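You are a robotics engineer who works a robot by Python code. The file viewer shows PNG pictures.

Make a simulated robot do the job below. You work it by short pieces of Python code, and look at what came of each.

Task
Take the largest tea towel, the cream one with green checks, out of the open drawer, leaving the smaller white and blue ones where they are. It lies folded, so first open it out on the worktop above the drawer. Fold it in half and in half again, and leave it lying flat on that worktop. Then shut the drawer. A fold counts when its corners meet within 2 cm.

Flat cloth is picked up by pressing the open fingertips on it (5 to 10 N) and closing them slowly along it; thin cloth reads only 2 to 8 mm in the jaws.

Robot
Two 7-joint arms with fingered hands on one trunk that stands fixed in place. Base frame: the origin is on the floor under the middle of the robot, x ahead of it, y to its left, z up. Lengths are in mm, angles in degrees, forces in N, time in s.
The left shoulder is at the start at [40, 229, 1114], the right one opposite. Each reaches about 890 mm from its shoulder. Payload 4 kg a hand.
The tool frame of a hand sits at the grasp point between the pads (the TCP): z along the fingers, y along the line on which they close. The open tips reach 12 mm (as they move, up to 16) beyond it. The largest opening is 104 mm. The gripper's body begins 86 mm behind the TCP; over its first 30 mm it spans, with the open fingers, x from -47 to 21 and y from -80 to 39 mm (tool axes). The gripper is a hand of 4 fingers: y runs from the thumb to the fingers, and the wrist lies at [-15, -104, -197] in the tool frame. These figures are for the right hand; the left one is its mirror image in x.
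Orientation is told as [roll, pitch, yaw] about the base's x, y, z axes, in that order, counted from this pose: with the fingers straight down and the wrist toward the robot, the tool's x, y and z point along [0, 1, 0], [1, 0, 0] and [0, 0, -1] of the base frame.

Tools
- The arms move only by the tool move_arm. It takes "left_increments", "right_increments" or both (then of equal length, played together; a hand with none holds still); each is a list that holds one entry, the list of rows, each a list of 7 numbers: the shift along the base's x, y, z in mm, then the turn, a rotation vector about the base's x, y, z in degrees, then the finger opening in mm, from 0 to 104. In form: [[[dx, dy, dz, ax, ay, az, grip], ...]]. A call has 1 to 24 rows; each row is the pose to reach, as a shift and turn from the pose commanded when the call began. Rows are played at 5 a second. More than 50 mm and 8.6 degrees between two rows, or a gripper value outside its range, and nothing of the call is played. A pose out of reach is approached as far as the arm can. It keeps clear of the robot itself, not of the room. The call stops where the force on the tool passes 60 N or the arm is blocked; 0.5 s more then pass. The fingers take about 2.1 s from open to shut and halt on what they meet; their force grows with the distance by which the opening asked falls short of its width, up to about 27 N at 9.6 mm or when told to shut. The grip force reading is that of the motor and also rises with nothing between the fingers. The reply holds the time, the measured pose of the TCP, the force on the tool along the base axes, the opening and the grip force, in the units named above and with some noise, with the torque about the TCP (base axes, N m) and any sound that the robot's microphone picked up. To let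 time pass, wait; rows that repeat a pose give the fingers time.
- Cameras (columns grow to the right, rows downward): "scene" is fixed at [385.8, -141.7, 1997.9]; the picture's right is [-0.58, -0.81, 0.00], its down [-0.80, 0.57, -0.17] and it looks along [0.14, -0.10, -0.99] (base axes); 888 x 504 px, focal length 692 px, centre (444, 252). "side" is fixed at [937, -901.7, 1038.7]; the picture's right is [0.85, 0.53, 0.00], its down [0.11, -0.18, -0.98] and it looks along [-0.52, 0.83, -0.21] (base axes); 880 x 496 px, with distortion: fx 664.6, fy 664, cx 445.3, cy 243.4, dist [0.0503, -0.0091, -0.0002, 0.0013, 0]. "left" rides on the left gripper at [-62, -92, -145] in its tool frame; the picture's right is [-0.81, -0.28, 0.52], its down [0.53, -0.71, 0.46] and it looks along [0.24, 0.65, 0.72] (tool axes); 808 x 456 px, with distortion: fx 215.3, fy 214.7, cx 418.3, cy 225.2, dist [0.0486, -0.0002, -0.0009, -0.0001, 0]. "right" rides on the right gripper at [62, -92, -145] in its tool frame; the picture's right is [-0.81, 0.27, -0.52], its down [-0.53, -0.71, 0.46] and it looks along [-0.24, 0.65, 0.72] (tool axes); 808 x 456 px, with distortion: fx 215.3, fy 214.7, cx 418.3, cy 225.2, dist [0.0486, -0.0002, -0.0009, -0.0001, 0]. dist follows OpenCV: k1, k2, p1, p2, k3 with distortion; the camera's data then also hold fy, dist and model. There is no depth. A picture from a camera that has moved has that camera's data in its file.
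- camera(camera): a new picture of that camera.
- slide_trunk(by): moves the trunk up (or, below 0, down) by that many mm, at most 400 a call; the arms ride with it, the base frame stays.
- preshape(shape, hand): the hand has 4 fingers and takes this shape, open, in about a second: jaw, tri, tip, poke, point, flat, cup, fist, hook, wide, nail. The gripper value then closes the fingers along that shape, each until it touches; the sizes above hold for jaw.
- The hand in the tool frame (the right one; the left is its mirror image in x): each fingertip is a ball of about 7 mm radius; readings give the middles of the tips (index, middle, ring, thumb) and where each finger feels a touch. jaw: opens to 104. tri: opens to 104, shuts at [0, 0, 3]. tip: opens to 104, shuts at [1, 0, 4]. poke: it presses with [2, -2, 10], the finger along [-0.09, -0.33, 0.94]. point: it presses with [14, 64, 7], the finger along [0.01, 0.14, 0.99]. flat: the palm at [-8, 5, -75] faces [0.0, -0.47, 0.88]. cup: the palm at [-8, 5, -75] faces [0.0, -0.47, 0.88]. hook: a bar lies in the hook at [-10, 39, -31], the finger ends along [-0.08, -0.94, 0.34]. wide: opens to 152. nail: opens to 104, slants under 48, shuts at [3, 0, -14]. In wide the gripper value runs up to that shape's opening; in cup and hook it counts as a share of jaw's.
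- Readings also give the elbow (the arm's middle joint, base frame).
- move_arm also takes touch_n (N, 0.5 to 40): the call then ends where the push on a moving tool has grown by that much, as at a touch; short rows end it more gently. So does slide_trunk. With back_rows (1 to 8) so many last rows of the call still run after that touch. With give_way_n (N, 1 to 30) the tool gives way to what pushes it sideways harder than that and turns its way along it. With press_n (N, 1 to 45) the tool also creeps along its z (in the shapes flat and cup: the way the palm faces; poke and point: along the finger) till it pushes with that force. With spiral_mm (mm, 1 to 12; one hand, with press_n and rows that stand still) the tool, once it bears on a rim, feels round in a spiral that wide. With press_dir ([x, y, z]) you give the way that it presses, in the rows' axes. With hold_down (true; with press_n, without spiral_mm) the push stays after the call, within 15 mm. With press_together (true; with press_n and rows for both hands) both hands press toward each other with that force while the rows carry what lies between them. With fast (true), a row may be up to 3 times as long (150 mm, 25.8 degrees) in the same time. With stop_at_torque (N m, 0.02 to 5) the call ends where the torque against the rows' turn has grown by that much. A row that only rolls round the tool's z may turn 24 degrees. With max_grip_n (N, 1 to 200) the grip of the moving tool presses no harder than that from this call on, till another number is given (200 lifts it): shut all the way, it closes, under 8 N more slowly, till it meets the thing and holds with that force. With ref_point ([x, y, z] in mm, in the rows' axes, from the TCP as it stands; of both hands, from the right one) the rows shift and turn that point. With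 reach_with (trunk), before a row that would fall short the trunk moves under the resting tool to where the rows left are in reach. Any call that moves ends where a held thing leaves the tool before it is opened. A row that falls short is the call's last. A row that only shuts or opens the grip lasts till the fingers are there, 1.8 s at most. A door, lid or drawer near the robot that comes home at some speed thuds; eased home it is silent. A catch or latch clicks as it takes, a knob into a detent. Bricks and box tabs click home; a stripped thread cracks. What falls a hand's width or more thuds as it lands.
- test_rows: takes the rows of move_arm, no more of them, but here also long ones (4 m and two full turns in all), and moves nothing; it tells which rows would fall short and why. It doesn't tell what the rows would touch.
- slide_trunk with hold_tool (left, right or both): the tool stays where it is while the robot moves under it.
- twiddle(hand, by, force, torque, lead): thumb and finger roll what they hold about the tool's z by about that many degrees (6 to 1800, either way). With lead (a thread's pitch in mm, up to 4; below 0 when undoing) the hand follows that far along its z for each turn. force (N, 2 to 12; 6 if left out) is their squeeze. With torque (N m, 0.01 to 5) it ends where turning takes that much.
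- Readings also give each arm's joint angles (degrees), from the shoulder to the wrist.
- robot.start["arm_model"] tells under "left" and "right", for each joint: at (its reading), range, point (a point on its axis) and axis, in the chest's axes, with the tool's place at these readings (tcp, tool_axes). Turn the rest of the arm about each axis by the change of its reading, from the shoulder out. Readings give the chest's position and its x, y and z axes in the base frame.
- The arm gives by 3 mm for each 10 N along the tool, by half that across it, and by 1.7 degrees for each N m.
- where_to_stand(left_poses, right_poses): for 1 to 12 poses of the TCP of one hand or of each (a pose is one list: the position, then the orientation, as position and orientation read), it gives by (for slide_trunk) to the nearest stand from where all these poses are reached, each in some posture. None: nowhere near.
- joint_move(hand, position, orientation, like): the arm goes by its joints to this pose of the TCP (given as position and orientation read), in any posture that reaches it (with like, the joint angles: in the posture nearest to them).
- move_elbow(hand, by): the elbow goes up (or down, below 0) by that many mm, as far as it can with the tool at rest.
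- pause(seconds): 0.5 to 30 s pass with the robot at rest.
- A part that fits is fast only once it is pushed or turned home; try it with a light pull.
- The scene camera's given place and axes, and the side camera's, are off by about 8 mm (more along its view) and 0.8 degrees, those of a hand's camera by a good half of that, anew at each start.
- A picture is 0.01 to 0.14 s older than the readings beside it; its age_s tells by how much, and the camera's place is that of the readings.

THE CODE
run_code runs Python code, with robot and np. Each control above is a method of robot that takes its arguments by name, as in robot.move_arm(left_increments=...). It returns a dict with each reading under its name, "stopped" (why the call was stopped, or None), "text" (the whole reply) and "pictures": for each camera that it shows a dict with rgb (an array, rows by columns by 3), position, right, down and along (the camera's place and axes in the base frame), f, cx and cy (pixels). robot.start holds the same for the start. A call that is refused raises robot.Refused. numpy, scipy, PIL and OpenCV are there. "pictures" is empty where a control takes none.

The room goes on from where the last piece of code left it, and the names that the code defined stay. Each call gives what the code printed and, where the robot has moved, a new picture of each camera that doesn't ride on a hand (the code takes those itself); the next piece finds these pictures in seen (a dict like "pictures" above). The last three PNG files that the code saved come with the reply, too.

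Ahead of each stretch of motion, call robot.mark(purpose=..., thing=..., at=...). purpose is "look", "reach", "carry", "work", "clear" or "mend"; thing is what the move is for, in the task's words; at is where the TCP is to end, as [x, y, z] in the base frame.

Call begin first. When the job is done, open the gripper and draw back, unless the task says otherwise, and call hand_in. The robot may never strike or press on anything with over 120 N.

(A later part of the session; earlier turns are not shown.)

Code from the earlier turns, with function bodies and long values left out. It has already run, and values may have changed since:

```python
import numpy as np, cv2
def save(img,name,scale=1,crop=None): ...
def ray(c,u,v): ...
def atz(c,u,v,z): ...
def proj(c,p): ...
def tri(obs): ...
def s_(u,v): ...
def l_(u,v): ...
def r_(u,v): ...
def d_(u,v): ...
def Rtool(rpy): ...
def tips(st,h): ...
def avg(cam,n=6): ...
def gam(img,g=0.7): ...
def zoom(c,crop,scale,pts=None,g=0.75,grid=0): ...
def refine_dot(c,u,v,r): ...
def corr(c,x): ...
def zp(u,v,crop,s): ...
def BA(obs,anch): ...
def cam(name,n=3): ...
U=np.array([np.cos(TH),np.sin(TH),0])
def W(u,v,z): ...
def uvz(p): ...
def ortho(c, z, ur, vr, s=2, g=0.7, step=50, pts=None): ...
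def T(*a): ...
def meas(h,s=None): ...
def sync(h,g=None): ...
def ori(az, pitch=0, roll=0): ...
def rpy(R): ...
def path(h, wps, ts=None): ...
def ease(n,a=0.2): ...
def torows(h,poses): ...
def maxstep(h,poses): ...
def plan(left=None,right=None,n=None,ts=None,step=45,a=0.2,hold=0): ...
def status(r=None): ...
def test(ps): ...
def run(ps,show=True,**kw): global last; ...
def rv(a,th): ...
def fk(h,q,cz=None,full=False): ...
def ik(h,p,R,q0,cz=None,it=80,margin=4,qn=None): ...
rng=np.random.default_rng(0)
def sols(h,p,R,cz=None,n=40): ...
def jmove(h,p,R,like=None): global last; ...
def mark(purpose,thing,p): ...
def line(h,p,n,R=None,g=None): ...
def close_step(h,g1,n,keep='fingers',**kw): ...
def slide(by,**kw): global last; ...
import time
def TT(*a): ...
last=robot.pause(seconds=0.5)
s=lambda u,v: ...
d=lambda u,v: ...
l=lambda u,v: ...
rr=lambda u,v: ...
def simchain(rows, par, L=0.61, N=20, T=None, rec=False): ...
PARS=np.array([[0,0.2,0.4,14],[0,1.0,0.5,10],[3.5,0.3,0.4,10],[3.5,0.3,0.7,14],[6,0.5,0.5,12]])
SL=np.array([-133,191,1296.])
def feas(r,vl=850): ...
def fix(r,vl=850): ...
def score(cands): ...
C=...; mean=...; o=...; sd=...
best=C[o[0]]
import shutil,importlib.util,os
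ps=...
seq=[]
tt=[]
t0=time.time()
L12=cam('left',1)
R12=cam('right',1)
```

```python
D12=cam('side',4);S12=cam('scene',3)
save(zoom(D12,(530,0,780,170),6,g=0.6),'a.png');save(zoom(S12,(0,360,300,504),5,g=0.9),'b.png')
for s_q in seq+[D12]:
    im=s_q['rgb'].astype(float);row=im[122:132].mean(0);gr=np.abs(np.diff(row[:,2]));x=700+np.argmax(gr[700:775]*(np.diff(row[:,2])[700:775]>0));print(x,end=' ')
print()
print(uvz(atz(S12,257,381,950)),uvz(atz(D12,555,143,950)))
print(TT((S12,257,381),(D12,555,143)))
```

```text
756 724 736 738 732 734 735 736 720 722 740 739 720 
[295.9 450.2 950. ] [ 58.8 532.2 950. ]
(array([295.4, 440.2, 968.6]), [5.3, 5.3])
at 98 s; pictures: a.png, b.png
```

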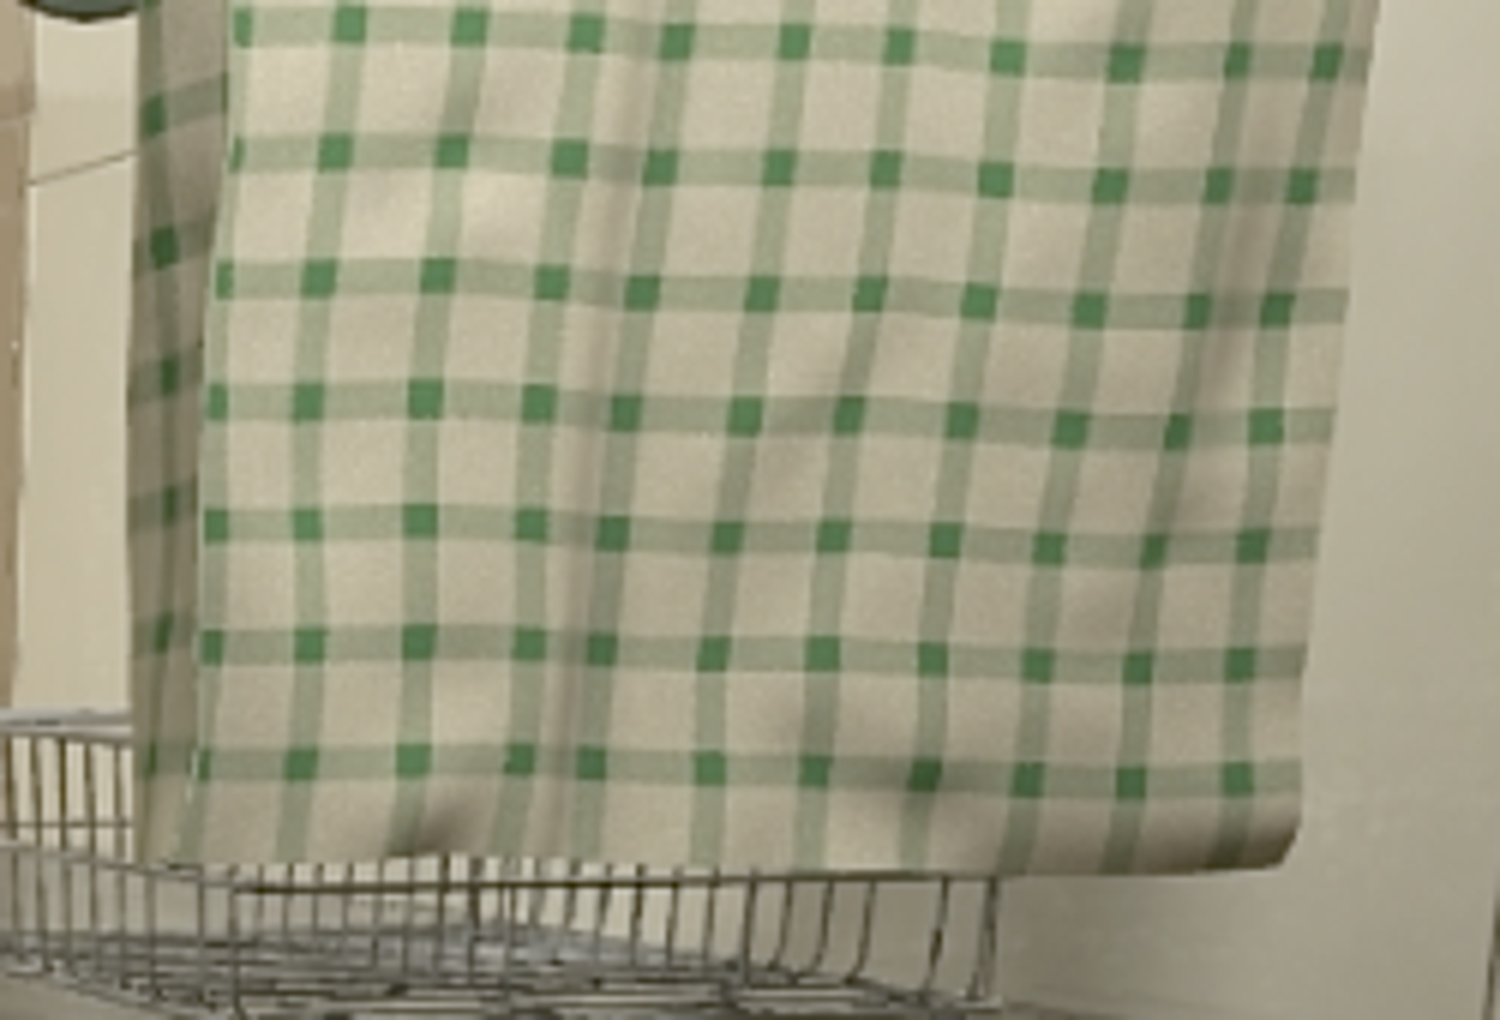

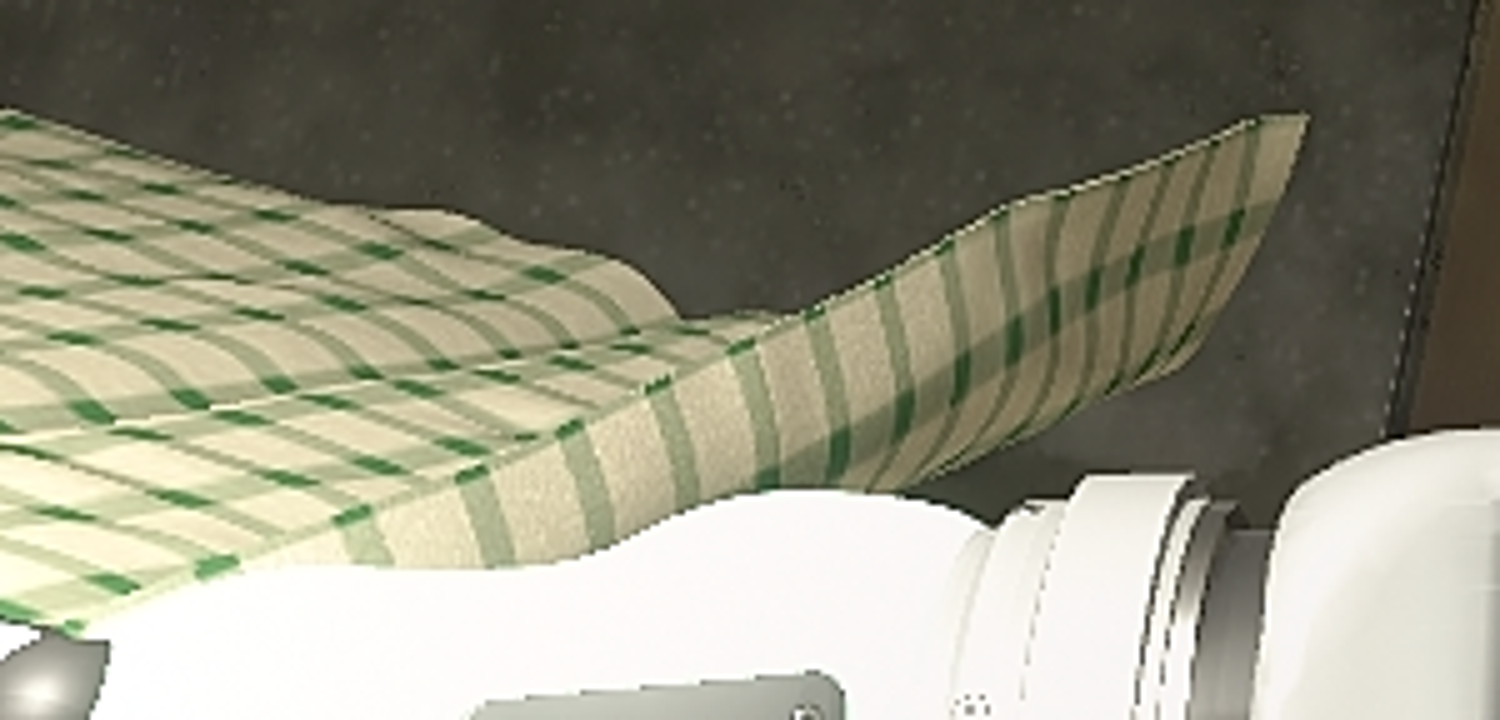

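```python
PARS=np.array([[0,1.2,0.5,12],[1.5,0.8,0.4,10],[3.5,0.3,0.5,14]])
def simchain2(rows,par,L=0.60,N=14,dt=0.004,rec=False):
    B,K,_=rows.shape;l=L/N;T=(K-1)*0.2+0.3
    X=np.tile(rows[:,0,0],(N+1,1));Zz=rows[:,0,1][None]-np.arange(N+1)[:,None]*l
    VX=np.zeros_like(X);VZ=np.zeros_like(X);hp=rows[:,0].copy();hv=np.zeros((B,2));om=par[:,3:4];out=[];rack=np.zeros(B)
    w=np.ones(N+1);w[0]=0;w[-1]=2;kb=9.81*0.028**3/l**4
    for s in range(int(T/dt)):
        t=s*dt/0.2;i=min(int(t),K-2);f=min(t-i,1);tg=rows[:,i]*(1-f)+rows[:,i+1]*f
        hv+=dt*(om**2*(tg-hp)-2*om*hv);hp+=dt*hv
        tx=np.gradient(X,axis=0);tz=np.gradient(Zz,axis=0);n_=np.hypot(tx,tz)+1e-9;nx=tz/n_;nz=-tx/n_
        vn=VX*nx+VZ*nz;q=par[:,0]*abs(vn)*vn
        ax=-q*nx-par[:,1]*VX;az=-q*nz-par[:,1]*VZ-9.81
        for A_,P_ in ((ax,X),(az,Zz)):
            c=(P_[:-2]-2*P_[1:-1]+P_[2:])*kb;A_[:-2]-=c;A_[1:-1]+=2*c;A_[2:]-=c
        PX=X+dt*(VX+dt*ax);PZ=Zz+dt*(VZ+dt*az);PX[0]=hp[:,0];PZ[0]=hp[:,1];pen=np.zeros_like(X)
        for it in range(8):
            for o in (0,1):
                dx=PX[o+1::2]-PX[o:-1:2];dz=PZ[o+1::2]-PZ[o:-1:2];e=1-l/np.hypot(dx,dz);wa=w[o:-1:2,None];wb=w[o+1::2,None];e=e/(wa+wb)*1.3
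                PX[o:-1:2]+=dx*e*wa;PZ[o:-1:2]+=dz*e*wa;PX[o+1::2]-=dx*e*wb;PZ[o+1::2]-=dz*e*wb
            dp=np.maximum(0.861-PZ,0);PZ+=dp;pen+=dp
        dx=PX-X;PX-=np.sign(dx)*np.minimum(abs(dx),par[:,2]*pen)
        VX=(PX-X)/dt;VZ=(PZ-Zz)/dt;X=PX;Zz=PZ
        rack=np.maximum(rack,np.minimum(-0.0-X,1.01-Zz).max(0))
        if rec and s%25==0: out.append((X.copy(),Zz.copy()))
    return (X,Zz,rack,out)
def tail(c,end=(170,1010.),n=4):
    return np.vstack([c,c[-1]+(np.array(end)-c[-1])*np.arange(1,n+1)[:,None]/n])
def score(C):
    R_=np.repeat(np.array([tail(c) for c in C]),len(PARS),0)/1000;P_=np.tile(PARS,(len(C),1))
    X,Zz,rack,_=simchain2(R_,P_)
    return [a.reshape(len(C),-1)*1000 for a in (X[-1],X.max(0),rack)]
def cem(mean,sd,gens,nb=150):
    t0=time.time()
    for g in range(gens):
        C=[mean+sd*rng.standard_normal(mean.shape)*(k>0) for k in range(nb)]
        for c in C: c[0,1]=max(c[0,1],1478);c[:,0]=np.maximum(c[:,0],-150)
        C=[fix(c) for c in C]
        tip,mx,rk=score(C);sc=np.minimum(tip,690).mean(1)+np.minimum(tip,690).min(1)-0.5*(mx-tip).mean(1)-6*rk.mean(1);o=np.argsort(-sc)[:15]
        mean=np.array(C)[o].mean(0);sd=0.5*np.array(C)[o].std(0)+0.55*sd
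    print(tip[o[0]].round(0),mx[o[0]].round(0),rk[o[0]].round(0),round(time.time()-t0),C[o[0]].round(0).tolist())
    return C[o[0]],mean,sd
m1=np.array([[20,1480],[163,1480],[305,1480],[375,1500],[385,1420],[390,1280],[370,1140.]])
b1=cem(m1,np.ones_like(m1)*30,14)
m2=np.array([[260,1620],[130,1640],[-10,1650],[-130,1650],[-20,1630],[115,1590],[250,1540],[360,1470],[390,1340],[380,1200.]])
b2=cem(m2,np.ones_like(m2)*30,14)
```

```text
[679. 617. 618.] [679. 617. 618.] [0. 0. 0.] 32 [[38.0, 1489.0], [139.0, 1407.0], [284.0, 1380.0], [380.0, 1487.0], [360.0, 1546.0], [391.0, 1401.0], [411.0, 1258.0]]
[565. 567. 538.] [565. 567. 538.] [0. 0. 0.] 49 [[258.0, 1591.0], [216.0, 1608.0], [68.0, 1612.0], [-27.0, 1632.0], [36.0, 1652.0], [112.0, 1590.0], [254.0, 1564.0], [374.0, 1492.0], [319.0, 1552.0], [385.0, 1421.0]]
at 98 s; pictures: none, as the robot has not moved
```

```python
PARS=np.array([[0,1.2,0.5,12],[1.5,0.8,0.35,9],[3.5,0.3,0.6,16],[1,1.3,0.4,16]])
b3=cem(b1[0],np.ones_like(m1)*22,16,120)
import matplotlib
matplotlib.use('Agg')
import matplotlib.pyplot as plt
fig,axs=plt.subplots(2,2,figsize=(14,11))
X,Zz,rack,out=simchain2(np.repeat(tail(b3[0])[None],4,0)/1000,PARS,rec=True)
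for k,ax in enumerate(axs.ravel()):
    for i,(x,z) in enumerate(out): ax.plot(x[:,k],z[:,k],color=plt.cm.jet(i/len(out)))
    ax.set_aspect('equal');ax.grid()
plt.tight_layout();plt.savefig('a.png',dpi=90)
```

```text
[684. 639. 640. 683.] [684. 639. 640. 683.] [0. 0. 0. 0.] 55 [[29.0, 1515.0], [131.0, 1417.0], [272.0, 1380.0], [413.0, 1364.0], [378.0, 1507.0], [399.0, 1429.0], [416.0, 1282.0]]
Traceback (most recent call last):
  File "code51", line 4, in <module>
    import matplotlib
ModuleNotFoundError: No module named 'matplotlib'
at 98 s; pictures: none, as the robot has not moved
```

```python
def draw(c,pars,**kw):
    X,Zz,rack,out=simchain2(np.repeat(tail(c)[None],len(pars),0)/1000,pars,rec=True,**kw)
    ims=[]
    for k in range(len(pars)):
        im=np.full((520,560,3),255,np.uint8)
        for u in range(0,800,100): cv2.line(im,(int(u*.65+40),0),(int(u*.65+40),520),(220,220,220),1)
        for i,(x,z) in enumerate(out):
            col=cv2.applyColorMap(np.uint8([[255*i//len(out)]]),cv2.COLORMAP_JET)[0,0][::-1].tolist()
            cv2.polylines(im,[np.c_[x[:,k]*650+40,510-(z[:,k]-.86)*650].astype(np.int32)],False,col,1,cv2.LINE_AA)
        ims.append(im)
    print((X[-1]*1000).round(0))
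    return np.vstack([np.hstack(ims[:2]),np.hstack(ims[2:4])])
save(draw(b3[0],PARS),'a.png')
save(draw(b3[0],PARS,N=24,dt=0.001),'b.png')
print(last['right_joint angles'],last['left_joint angles'])
```

```text
[684. 639. 640. 683.]
[675. 647. 644. 681.]
[162.6, 15.8, -124.9, 106.4, 166.4, 20.5, -11.0] [82.1, 35.4, -18.4, 75.6, 15.7, -47.0, 17.1]
at 98 s; pictures: a.png, b.png
```

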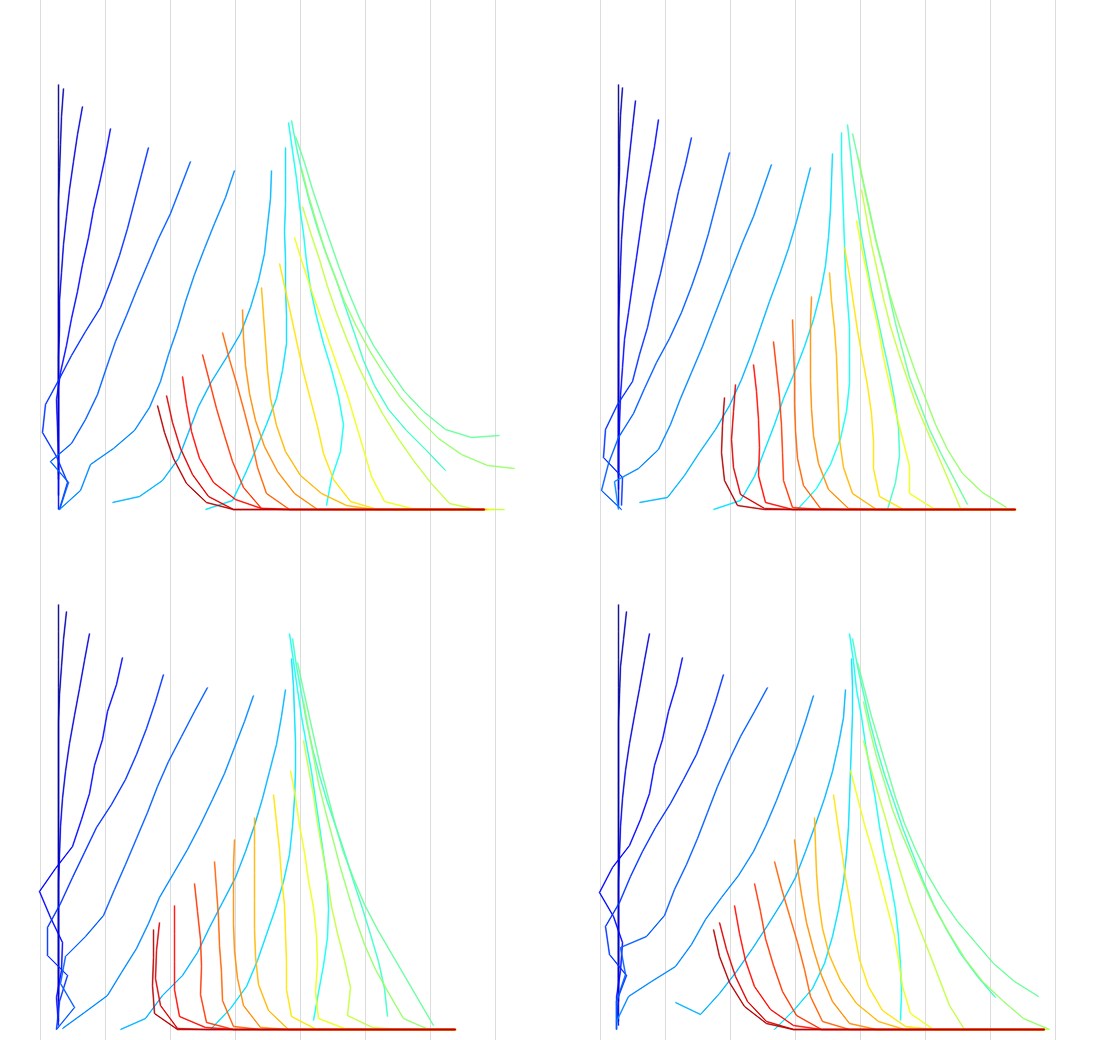

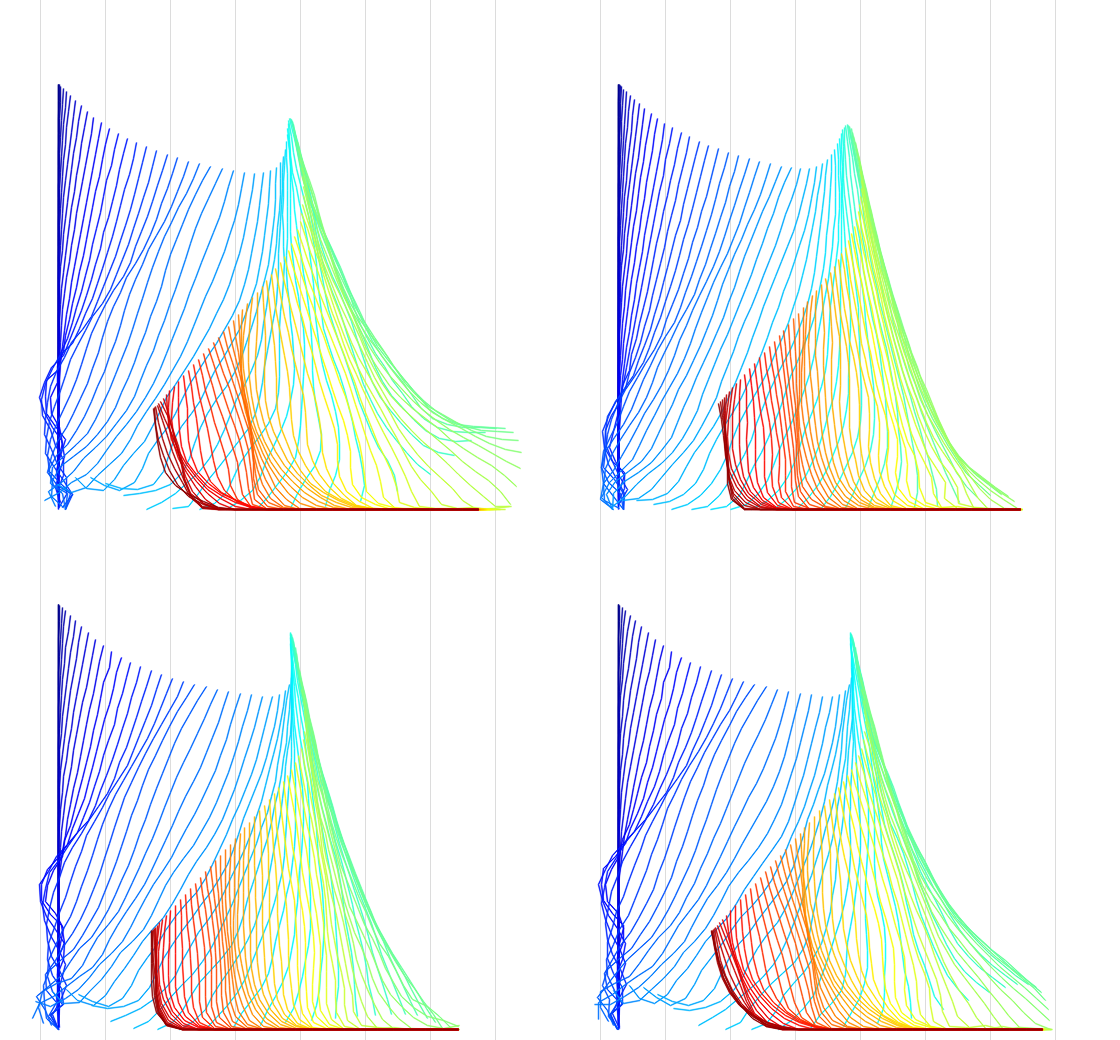

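```python
_fix=fix
def fix(r,vl=850):
    r=r.copy();r[0]=[35,1478]
    for i in (1,2,3):
        q=r[i]-[35,861];n=np.linalg.norm(q)
        if n<592: r[i]=[35,861]+q*592/n
    return _fix(r,vl)
m4=np.array([[35,1478],[140,1445],[275,1400],[410,1345],[395,1480],[399,1429],[416,1282.]])
b4=cem(m4,np.ones_like(m4)*22,14,120)
for Rr in (ori(25,0,55),ori(40,15,50)):
    ps=plan(left=[((35,848,1490),ori(54,66),0)],right=[((35,450,1490),Rr,0)],n=14,a=0.45)
    print([maxstep(h,p) for h,p in ps.items()]);test(ps)
    q=last['right_joint angles']
    for p,R,g in ps['right']: q,e=ik('right',p,R,q)
    print(q.round(0),round(e,1),uvz(fk('right',q,None,True)[2][3]))
    for c in tail(b4[0])[1:]:
        q,e=ik('right',W(c[0],450,c[1]),Rr,q);print('  ',q.round(0),round(e,1))
```

```text
[661. 621. 624. 657.] [661. 621. 624. 657.] [0. 0. 0. 0.] 34 [[35.0, 1478.0], [110.0, 1450.0], [253.0, 1414.0], [384.0, 1345.0], [383.0, 1491.0], [392.0, 1463.0], [419.0, 1320.0]]
[(np.float64(21.214000420202886), np.float64(0.4795598425659678)), (np.float64(21.257323078120322), np.float64(8.881661882612766))]
14 rows: right hand would fall short: row 3, 4, 5, 6, 7, 8, 9, 10, 11, 12, 13, 14 (row 3: joint 1, 5 at its end (1 is at the shoulder); short by 7.0 mm and 3.0 degrees; another posture of the arm reaches the last pose; with reach_with the robot looks for a place from which the rows are in reach)
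left fingertips at the last pose, as now bent (base frame): [[628.0, 570.0, 1497.0], [626.0, 587.0, 1498.0], [617.0, 603.0, 1494.0], [619.0, 577.0, 1490.0]]
right fingertips at the last pose, as now bent (base frame): [[356.0, 298.0, 1495.0], [345.0, 288.0, 1480.0], [341.0, 279.0, 1467.0], [347.0, 291.0, 1489.0]]
[ 165.   -9. -100.   89.  103.  -54.  150.] 0.2 [ 197.5   -4.3 1618.1]
   [ 162.   -3. -108.  100.   94.  -46.  156.] 0.3
   [ 155.    9. -121.  107.   80.  -36.  155.] 0.0
   [ 144.   18. -132.  106.   61.  -27.  158.] 0.0
   [ 153.   17. -128.   89.  110.  -31.  112.] 0.1
   [ 153.   16. -132.   93.  106.  -26.  117.] 0.0
   [ 141.   20. -136.  105.   54.  -23.  161.] 0.3
   [ 125.   22. -122.  114.   38.  -44.  168.] 0.0
   [ 106.   18. -111.  118.   27.  -62.  168.] 0.0
   [  90.   11. -109.  117.   15.  -73.  168.] 0.0
   [  75.    3. -110.  110.    4.  -80.  167.] 0.0
[(np.float64(21.214000420202886), np.float64(0.4795598425659678)), (np.float64(21.257323078120322), np.float64(7.783844215953957))]
14 rows: right hand would fall short: row 3, 4, 5, 6, 7, 8, 9, 10, 11, 12, 13, 14 (row 3: joint 1, 5 at its end (1 is at the shoulder); short by 7.0 mm and 2.0 degrees; another posture of the arm reaches the last pose; with reach_with the robot looks for a place from which the rows are in reach)
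left fingertips at the last pose, as now bent (base frame): [[628.0, 570.0, 1497.0], [626.0, 587.0, 1498.0], [617.0, 603.0, 1494.0], [619.0, 577.0, 1490.0]]
right fingertips at the last pose, as now bent (base frame): [[355.0, 300.0, 1496.0], [346.0, 287.0, 1481.0], [345.0, 276.0, 1469.0], [347.0, 291.0, 1490.0]]
[ 165.  -10. -100.   90.   97.  -55.  145.] 0.3 [ 193.1   -4.2 1618.1]
   [ 162.   -3. -107.  101.   88.  -48.  152.] 0.3
   [ 155.    8. -121.  108.   72.  -38.  153.] 0.0
   [ 143.   19. -131.  108.   51.  -30.  157.] 0.1
   [ 157.   14. -134.   92.  106.  -24.  110.] 0.1
   [ 158.   12. -139.   95.  101.  -18.  117.] 0.1
   [ 139.   21. -133.  106.   44.  -28.  158.] 0.0
   [ 128.   19. -126.  115.   31.  -45.  168.] 0.0
   [ 111.   15. -118.  119.   22.  -63.  168.] 0.0
   [  95.    7. -115.  117.   12.  -75.  167.] 0.0
   [  82.   -2. -118.  110.    4.  -82.  168.] 0.0
at 98 s; pictures: scene, side
```

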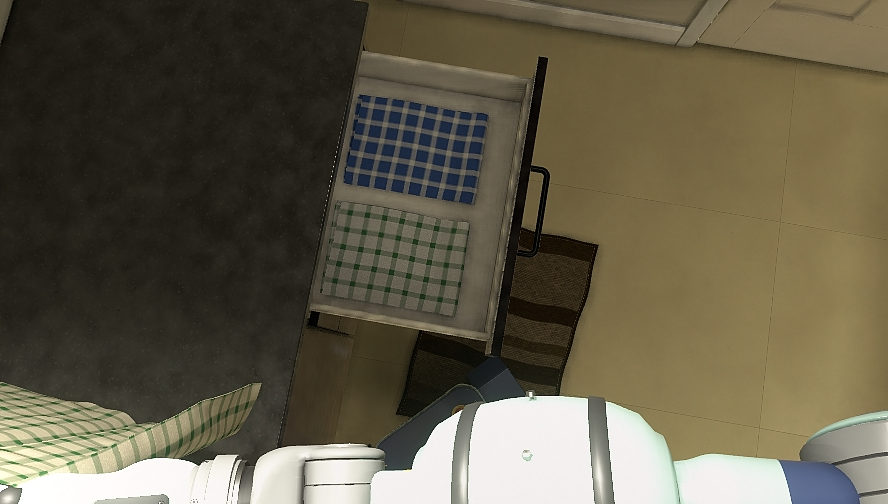

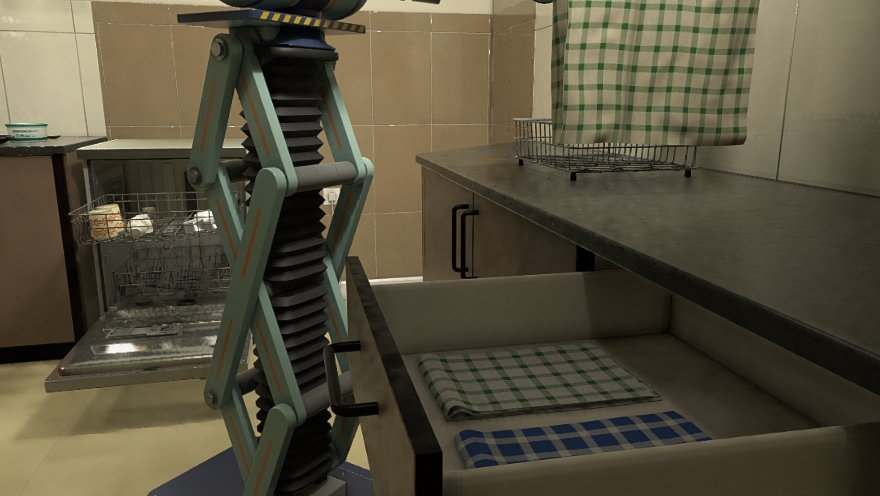

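```python
q0=np.array(last['right_joint angles']);pL=meas('left')[0];off=meas('right')[0]-fk('right',q0)[0];print(off)
Rr=ori(35,10,52)
ss=sols('right',W(215,470,1540),Rr,n=120)
ss=[q for q in ss if q[5]<0 or q[4]>0];ss.sort(key=lambda q:q[2])
for q in ss[::2]:
    P=np.array([fk('right',q0+(q-q0)*s_)[0]+off for s_ in np.linspace(0,1,21)]);dd=np.linalg.norm(P-pL,axis=1);u_=uvz(P)
    print(q.round(0),'elbow',uvz(fk('right',q,None,True)[2][3]).round(0),'maxdist',dd.max().round(0),u_.min(0).round(0),u_.max(0).round(0))
```

```text
[17.07441478  0.02069326 -5.08454439]
[ 166.   -0. -123.   86.  118.  -36.  119.] elbow [ 244.  -42. 1626.] maxdist 401.0 [ 178.  439. 1518.] [ 227.  482. 1561.]
[ 151.    6. -104.   86.   95.  -52.  126.] elbow [ 319.  -16. 1596.] maxdist 409.0 [ 155.  439. 1500.] [ 227.  482. 1561.]
[135.   7. -83.  86.  78. -70. 124.] elbow [ 372.   29. 1544.] maxdist 427.0 [ 126.  431. 1477.] [ 227.  482. 1561.]
[128.   6. -74.  86.  71. -77. 122.] elbow [ 384.   51. 1518.] maxdist 437.0 [ 111.  427. 1466.] [ 227.  482. 1561.]
[122.   4. -67.  86.  65. -83. 120.] elbow [ 390.   73. 1492.] maxdist 446.0 [  97.  424. 1457.] [ 227.  482. 1561.]
[117.   1. -59.  86.  58. -89. 117.] elbow [ 390.   95. 1467.] maxdist 456.0 [  82.  420. 1448.] [ 227.  482. 1561.]
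[112.  -2. -52.  86.  52. -94. 113.] elbow [ 385.  115. 1443.] maxdist 466.0 [  67.  417. 1440.] [ 227.  482. 1561.]
[111.  -3. -51.  86.  51. -95. 112.] elbow [ 384.  118. 1440.] maxdist 467.0 [  65.  417. 1439.] [ 227.  482. 1561.]
[110.  -4. -49.  86.  48. -97. 111.] elbow [ 380.  126. 1430.] maxdist 471.0 [  59.  416. 1435.] [ 227.  482. 1561.]
[108.  -6. -46.  86.  45. -99. 108.] elbow [ 375.  135. 1420.] maxdist 476.0 [  52.  414. 1432.] [ 227.  482. 1561.]
[ 106.   -8.  -43.   86.   42. -101.  106.] elbow [ 369.  142. 1410.] maxdist 480.0 [  45.  413. 1429.] [ 227.  482. 1561.]
[ 103.  -12.  -38.   86.   35. -104.  102.] elbow [ 356.  157. 1393.] maxdist 489.0 [  30.  410. 1423.] [ 227.  482. 1561.]
[  98.  -19.  -29.   86.   24. -109.   94.] elbow [ 326.  179. 1366.] maxdist 504.0 [   3.  407. 1415.] [ 227.  482. 1561.]
[  98.  -19.  -29.   86.   24. -109.   94.] elbow [ 326.  179. 1366.] maxdist 504.0 [   3.  407. 1415.] [ 227.  482. 1561.]
[  98.  -19.  -29.   86.   23. -109.   94.] elbow [ 326.  179. 1366.] maxdist 504.0 [   3.  407. 1415.] [ 227.  482. 1561.]
[  98.  -19.  -29.   86.   23. -109.   94.] elbow [ 326.  179. 1366.] maxdist 504.0 [   3.  407. 1415.] [ 227.  482. 1561.]
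[  98.  -19.  -29.   86.   23. -109.   94.] elbow [ 326.  179. 1366.] maxdist 504.0 [   3.  407. 1415.] [ 227.  482. 1561.]
[  98.  -19.  -29.   86.   23. -109.   94.] elbow [ 326.  179. 1366.] maxdist 504.0 [   3.  407. 1415.] [ 227.  482. 1561.]
[  98.  -19.  -29.   86.   23. -109.   94.] elbow [ 326.  179. 1366.] maxdist 504.0 [   3.  407. 1415.] [ 227.  482. 1561.]
[  98.  -19.  -29.   86.   23. -109.   94.] elbow [ 326.  179. 1366.] maxdist 504.0 [   3.  407. 1414.] [ 227.  482. 1561.]
[  98.  -19.  -29.   86.   23. -109.   94.] elbow [ 326.  179. 1366.] maxdist 504.0 [   3.  407. 1415.] [ 227.  482. 1561.]
[  98.  -19.  -29.   86.   23. -109.   94.] elbow [ 326.  179. 1366.] maxdist 504.0 [   2.  407. 1414.] [ 227.  482. 1561.]
[  98.  -19.  -29.   86.   23. -109.   94.] elbow [ 326.  179. 1366.] maxdist 504.0 [   2.  407. 1414.] [ 227.  482. 1561.]
[  98.  -19.  -29.   86.   24. -109.   94.] elbow [ 326.  179. 1366.] maxdist 504.0 [   2.  407. 1414.] [ 227.  482. 1561.]
at 98 s; pictures: none, as the robot has not moved
```

```python
def describe(R):
    w=uvz(-(R@[-15,-104,-197])*1.0);return 'point az %.0f el %.0f'%(np.degrees(np.arctan2(w[1],w[0])),np.degrees(np.arcsin(w[2]/223.5))),uvz(R*100 .real if False else (R*100).T).round(0).tolist()
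def posonly(h,p,q):
    q=np.array(q,float)
    for i in range(30):
        pp,RR,pts,axs=fk(h,q,None,True);J=np.cross(axs,pp-pts).T[:,:4];q[:4]+=np.degrees(J.T@np.linalg.solve(J@J.T+100*np.eye(3),p-pp))
    return q
qa=q0.copy();qa[4:]=[148,8,10];qa=posonly('right',W(200,447,1555)-off,qa)
qb=qa.copy();qb[4:]=[145,-22,22];qb=posonly('right',W(170,450,1545)-off,qb)
for q in (q0,qa,qb): print(q.round(0),describe(fk('right',q)[1]))
Ra,Rb=fk('right',qa)[1],fk('right',qb)[1]
def testseq(ps,extra):
    # preparatory rows thinned out, then the toss rows
    n=len(ps['left']);k=24-len(extra['left']);idx=np.unique(np.linspace(0,n-1,min(n,k)).round().astype(int))
    r=robot.test_rows(**{h+'_increments':[torows(h,[ps[h][i] for i in idx]+extra[h])] for h in ps});print(len(idx),'+',len(extra['left']),r['text'].split('\n')[0])
for Rr in (ori(55,20,50),ori(45,20,55),ori(70,35,35)):
    print(describe(Rr))
    RL=ori(54,66)
    ps=plan(left=[((200,843,1555),None,0),((170,845,1545),None,0),((35,848,1490),RL,0)],right=[((200,447,1555),Ra,0),((170,450,1545),Rb,0),((35,450,1490),Rr,0)],ts=[.15,.4,1],a=0.3)
    tr_=tail(b4[0])[1:]
    extra={'left':[(W(c[0],848,c[1]),RL,0) for c in tr_],'right':[(W(c[0],450,c[1]),Rr,0) for c in tr_]}
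    testseq(ps,extra)
    q,e=ik('right',W(35,450,1490),Rr,[110,0,-70,90,60,-60,90]);print(q.round(0))
```

```text
[ 163.   16. -125.  106.  166.   20.  -11.] ('point az 104 el -2', [[-98.0, -17.0, -2.0], [-10.0, 48.0, 87.0], [-14.0, 86.0, -49.0]])
[ 162.   13. -123.  100.  148.    8.   10.] ('point az 108 el -10', [[-97.0, -24.0, 1.0], [-14.0, 59.0, 79.0], [-20.0, 77.0, -61.0]])
[ 162.    7. -117.   86.  145.  -22.   22.] ('point az 105 el -28', [[-99.0, -14.0, 9.0], [-7.0, 84.0, 54.0], [-15.0, 53.0, -84.0]])
('point az 92 el -22', [[-53.0, 37.0, 77.0], [75.0, 62.0, 22.0], [-39.0, 69.0, -60.0]])
14 + 10 every row is in reach
[122. -11. -64.  95.  56. -87. 129.]
('point az 83 el -19', [[-41.0, 41.0, 82.0], [86.0, 47.0, 20.0], [-30.0, 79.0, -54.0]])
14 + 10 every row is in reach
[123. -15. -64.  95.  51. -95. 140.]
('point az 90 el -20', [[-77.0, 28.0, 57.0], [59.0, 66.0, 47.0], [-24.0, 70.0, -67.0]])
13 + 10 every row is in reach
[125. -10. -68.  97.  53. -84. 116.]
at 98 s; pictures: scene, side
```

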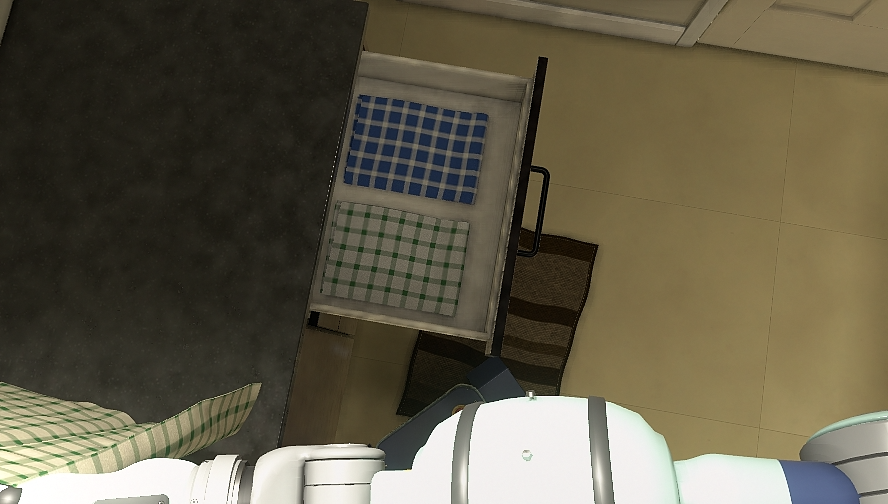

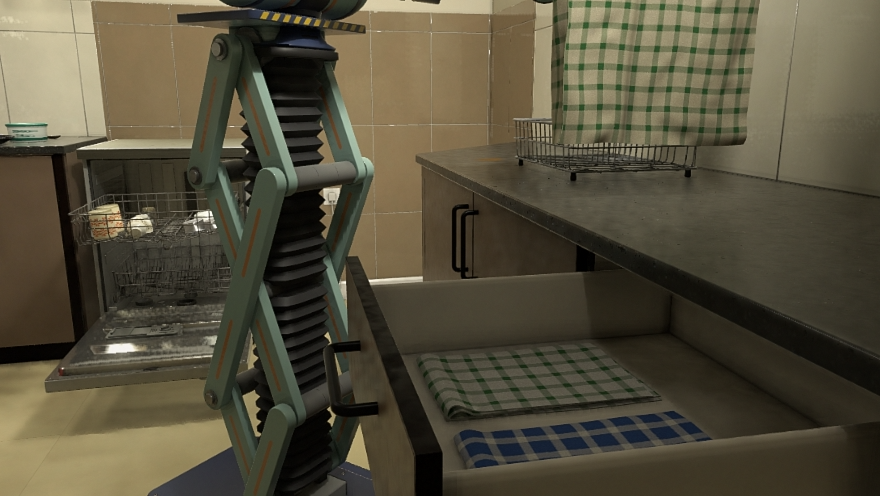

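```python
Rr=ori(55,20,50);RL=ori(54,66)
ps=plan(left=[((200,843,1555),None,0),((170,845,1545),None,0),((40,848,1488),RL,0)],right=[((200,448,1555),Ra,0),((170,451,1545),Rb,0),((40,453,1488),Rr,0)],ts=[.15,.4,1],a=0.35,n=18)
print([maxstep(h,p) for h,p in ps.items()]);test(ps)
mark('work','open out the tea towel',(40,848,1488))
r=run(ps)
time.sleep(2)
D12=cam('side',1);R12=cam('right',1);L12=cam('left',1)
save(zoom(D12,(500,0,780,220),4,g=0.6),'a.png');save(R12['rgb'],'b.png',1.5);save(L12['rgb'],'c.png',1.5)
```

```text
[(np.float64(17.514998356585842), np.float64(0.5614506332869176)), (np.float64(17.512757323748453), np.float64(7.336439416589836))]
18 rows: every row is in reach
left fingertips at the last pose, as now bent (base frame): [[632.0, 567.0, 1495.0], [630.0, 584.0, 1496.0], [621.0, 599.0, 1492.0], [623.0, 573.0, 1488.0]]
right fingertips at the last pose, as now bent (base frame): [[359.0, 300.0, 1494.0], [354.0, 286.0, 1479.0], [355.0, 276.0, 1467.0], [353.0, 291.0, 1488.0]]
t 102.7 chest z 1296.8
left uvz [  39.2  846.8 1487.6] rpy [0.2, -66.2, 9.2] F [-0.1  0.  -0.2] w 4.3 gf 27.4 elbow [-248.7  514.5 1231.3] q [54.3, 63.6, -1.8, 91.8, 46.7, -40.9, 12.3]
right uvz [  42.5  453.5 1487.5] rpy [51.8, -12.6, -5.6] F [ 0.1 -0.2  0.1] w 0.9 gf 26.9 elbow [ 195.6  -37.2 1627.6] q [168.9, -6.1, -105.0, 96.6, 93.5, -39.4, 144.4]
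at 104 s; pictures: scene, side, a.png, b.png, c.png
```

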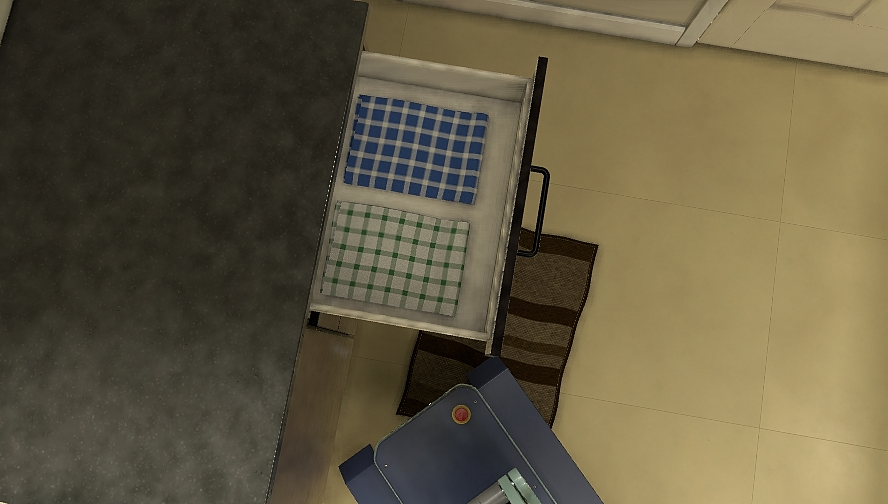

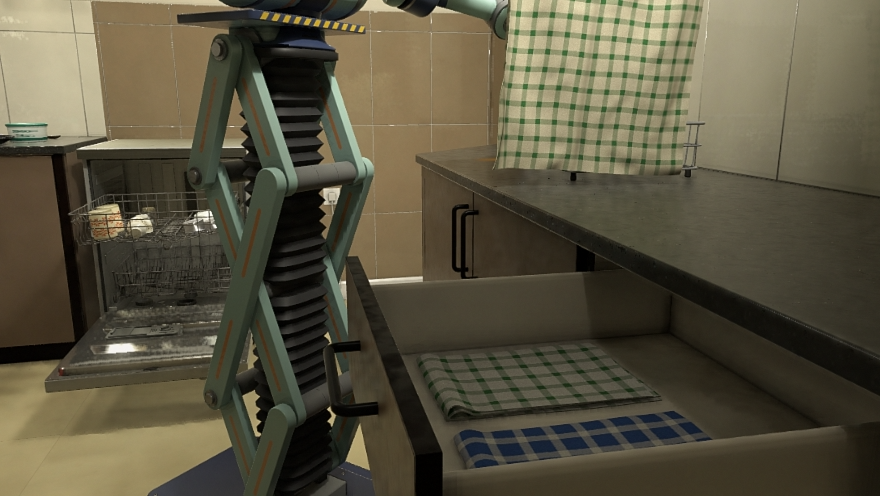

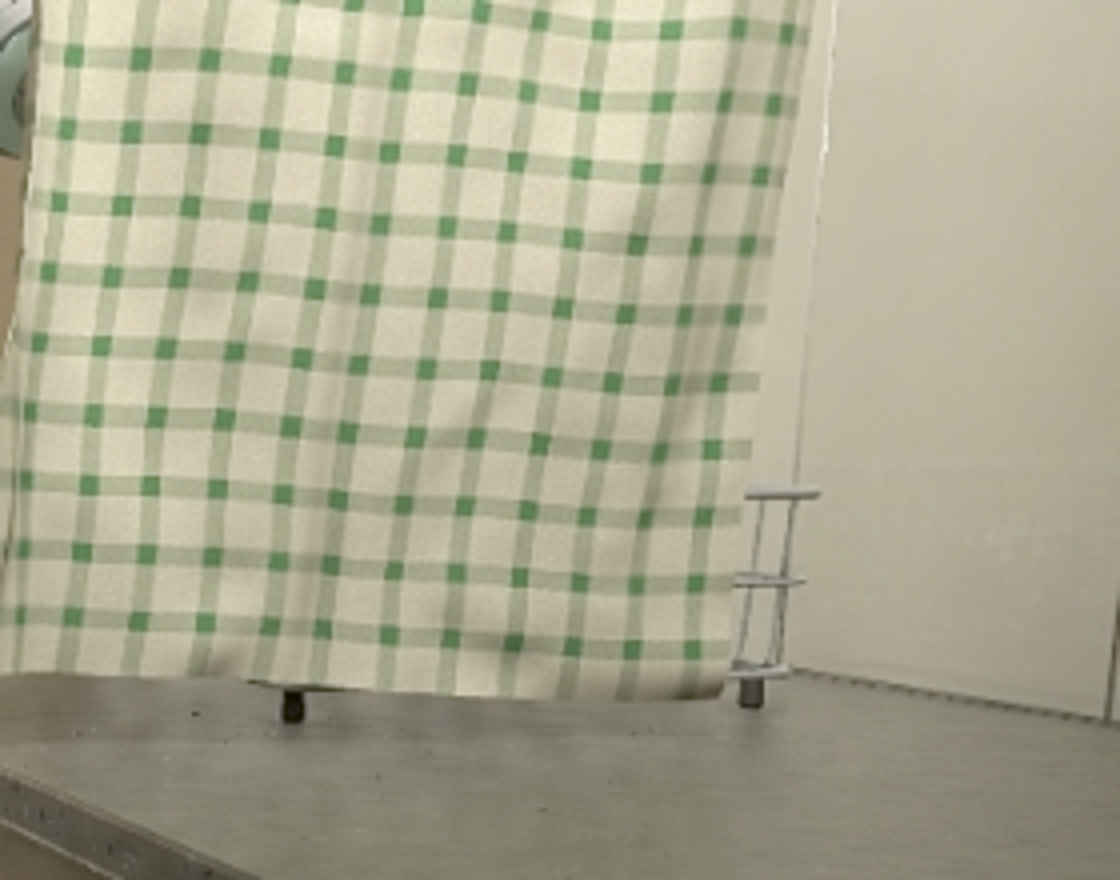

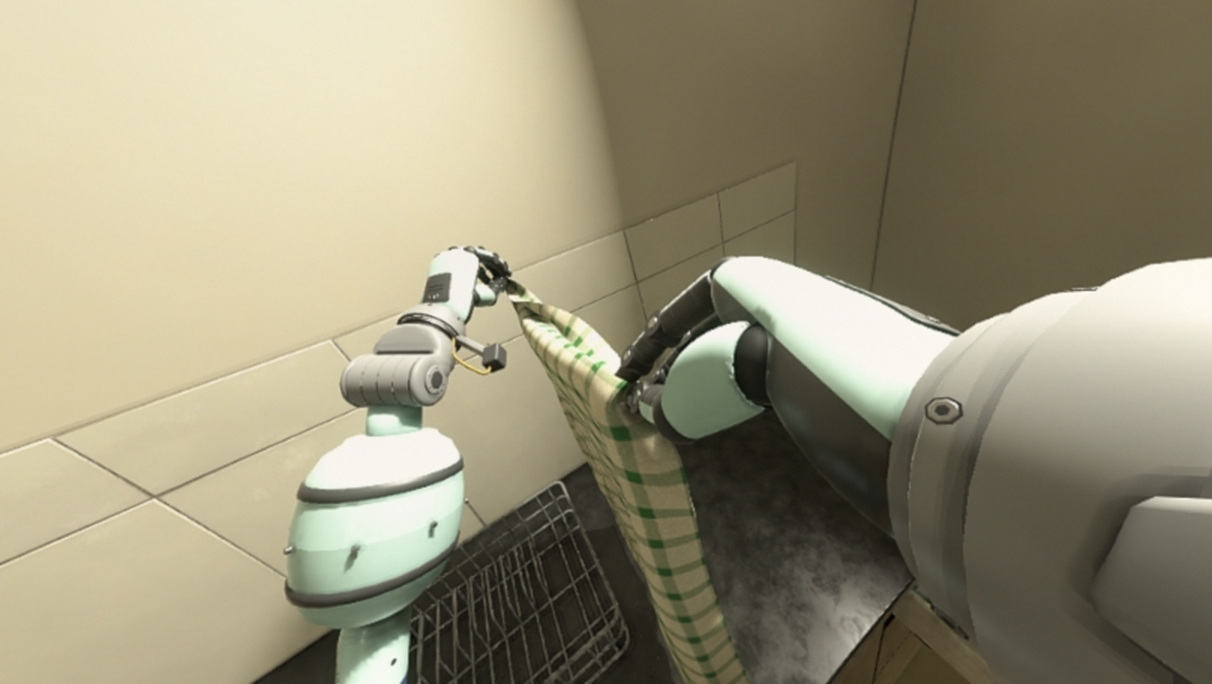

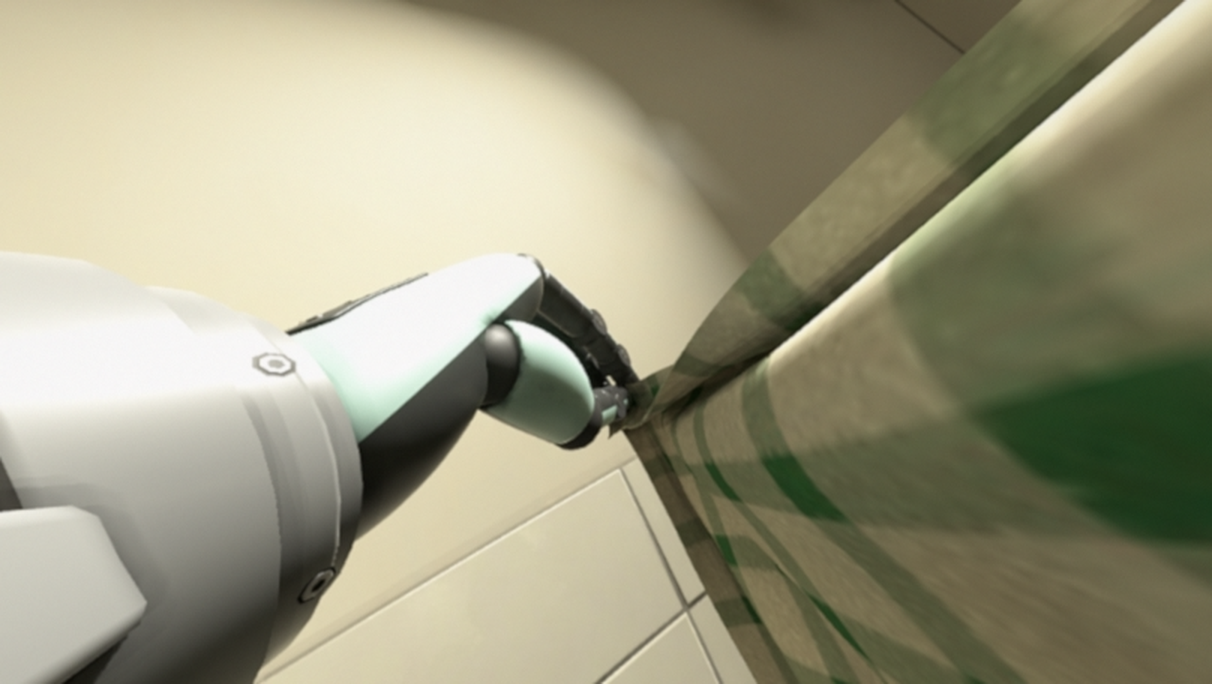

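```python
o,d=ray(D12,600,172.5);k=(W(40,0,0)-o)@U/(d@U);print('bottom',uvz(o+k*d))
tr_=tail(b4[0])[1:]
for h,v_,R_,q_ in (('left',848,RL,last['left_joint angles']),('right',453,Rr,last['right_joint angles']),('right',453,Rr,ik('right',W(40,453,1488),Rr,[135,-5,-80,96,70,-70,135])[0])):
    q=np.array(q_);of=meas(h)[0]-fk(h,last[h+'_joint angles'])[0];print(h,q.round(0),uvz(fk(h,q,None,True)[2][3]))
    for c in tr_:
        q2,e=ik(h,W(c[0],v_,c[1])-of,R_,q,margin=1);print('  ',(q2-q).round(0),round(e,1),q2.round(0));q=q2
```

```text
bottom [ 40.  641.2 886.9]
left [ 54.  64.  -2.  92.  47. -41.  12.] [-246.6  510.4 1231.9]
   [  1.  -9.  -4.   1. -12.  -0.   5.] 0.1 [ 55.  55.  -6.  93.  34. -41.  17.]
   [  7. -20.  -8. -10. -21.   3.   4.] 0.0 [ 62.  35. -14.  83.  13. -38.  21.]
   [  3. -19.   1. -20. -23.  13.   6.] 0.2 [ 65.  17. -13.  63. -10. -25.  27.]
   [ 20.   1.  -7. -12.  11.  -6.  -6.] 0.0 [ 85.  17. -20.  51.   1. -32.  22.]
   [-3. -1.  1.  1. -3.  1.  2.] 0.0 [ 81.  17. -20.  53.  -2. -30.  24.]
   [-15.  -5.   7.   2. -19.  10.  11.] 0.2 [ 66.  12. -13.  55. -21. -20.  35.]
   [-15.   6.   2.  14.   3.   1.   1.] 0.0 [ 51.  18. -10.  69. -18. -19.  36.]
   [-13.   4.   5.   7.  -0.   6.   2.] 0.0 [ 38.  22.  -5.  75. -18. -12.  38.]
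   [-11.   1.   7.   1.  -1.  10.   1.] 0.0 [ 27.  23.   2.  76. -20.  -2.  39.]
   [-8. -1.  8. -5. -1. 13. -0.] 0.0 [ 19.  22.  10.  71. -20.  11.  39.]
right [ 169.   -6. -105.   97.   94.  -39.  144.] [ 197.3  -35.6 1628.8]
   [ -2.   5.  -8.   9. -12.   7.   9.] 0.2 [ 167.   -1. -113.  106.   82.  -32.  153.]
   [ -9.  12. -12.   5. -21.   8.   5.] 0.0 [ 157.   11. -125.  111.   60.  -25.  158.]
   [-15.  12.  -6.  -2. -21.   4.  -1.] 0.1 [ 142.   23. -131.  109.   39.  -21.  157.]
   [ 20. -12. -15. -12.   5.  22.  14.] 17.1 [ 162.   12. -146.   97.   44.    2.  171.]
   [-2.  1.  0.  1. -2. -1.  0.] 10.1 [ 160.   12. -146.   98.   42.    0.  171.]
   [-21.  13.  12.   9. -13. -18.  -8.] 0.0 [ 139.   25. -134.  107.   29.  -18.  163.]
   [-13.  -1.   9.   9. -10. -18.   3.] 0.0 [ 126.   24. -126.  116.   20.  -36.  166.]
   [-12.  -7.   3.   4.  -9. -16.   4.] 0.0 [ 114.   18. -123.  121.   11.  -52.  171.]
   [-14.  -9.   1.  -1.  -7. -13.   0.] 0.0 [ 101.    9. -122.  119.    4.  -65.  171.]
   [-13.  -9.  -2.  -7.  -7.  -9.   0.] 0.0 [  87.   -1. -124.  113.   -3.  -74.  171.]
right [137.  -5. -79.  95.  69. -70. 137.] [ 310.2   71.2 1549.3]
   [-4.  9. -3. 11. -4.  2.  2.] 0.1 [132.   3. -82. 106.  64. -68. 139.]
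   [ -9.  18.  -6.   5.  -5.  11. -10.] 0.0 [123.  21. -88. 111.  59. -58. 129.]
   [-10.  13.  -7.  -2.  -5.  14. -11.] 0.0 [113.  34. -95. 109.  54. -43. 118.]
   [ 14.  -5.   3. -16.  28.  -3. -20.] 0.1 [127.  29. -91.  93.  82. -46.  99.]
   [-2.  2. -2.  3. -4.  2.  3.] 0.0 [125.  31. -93.  96.  78. -44. 101.]
   [-12.   5.  -7.  11. -26.   7.  16.] 0.0 [ 113.   36. -100.  107.   52.  -37.  117.]
   [-10.  -4.   2.   9. -21. -10.  16.] 0.0 [102.  33. -98. 116.  32. -47. 133.]
   [-11.  -7.  -2.   4. -16. -11.   9.] 0.0 [  92.   26. -100.  121.   16.  -58.  142.]
   [-10.  -9.  -4.  -1. -13.  -9.   5.] 0.0 [  81.   17. -104.  119.    3.  -66.  147.]
   [-10.  -9.  -5.  -7. -11.  -5.   4.] 0.0 [  71.    8. -109.  113.   -8.  -72.  151.]
at 104 s; pictures: none, as the robot has not moved
```

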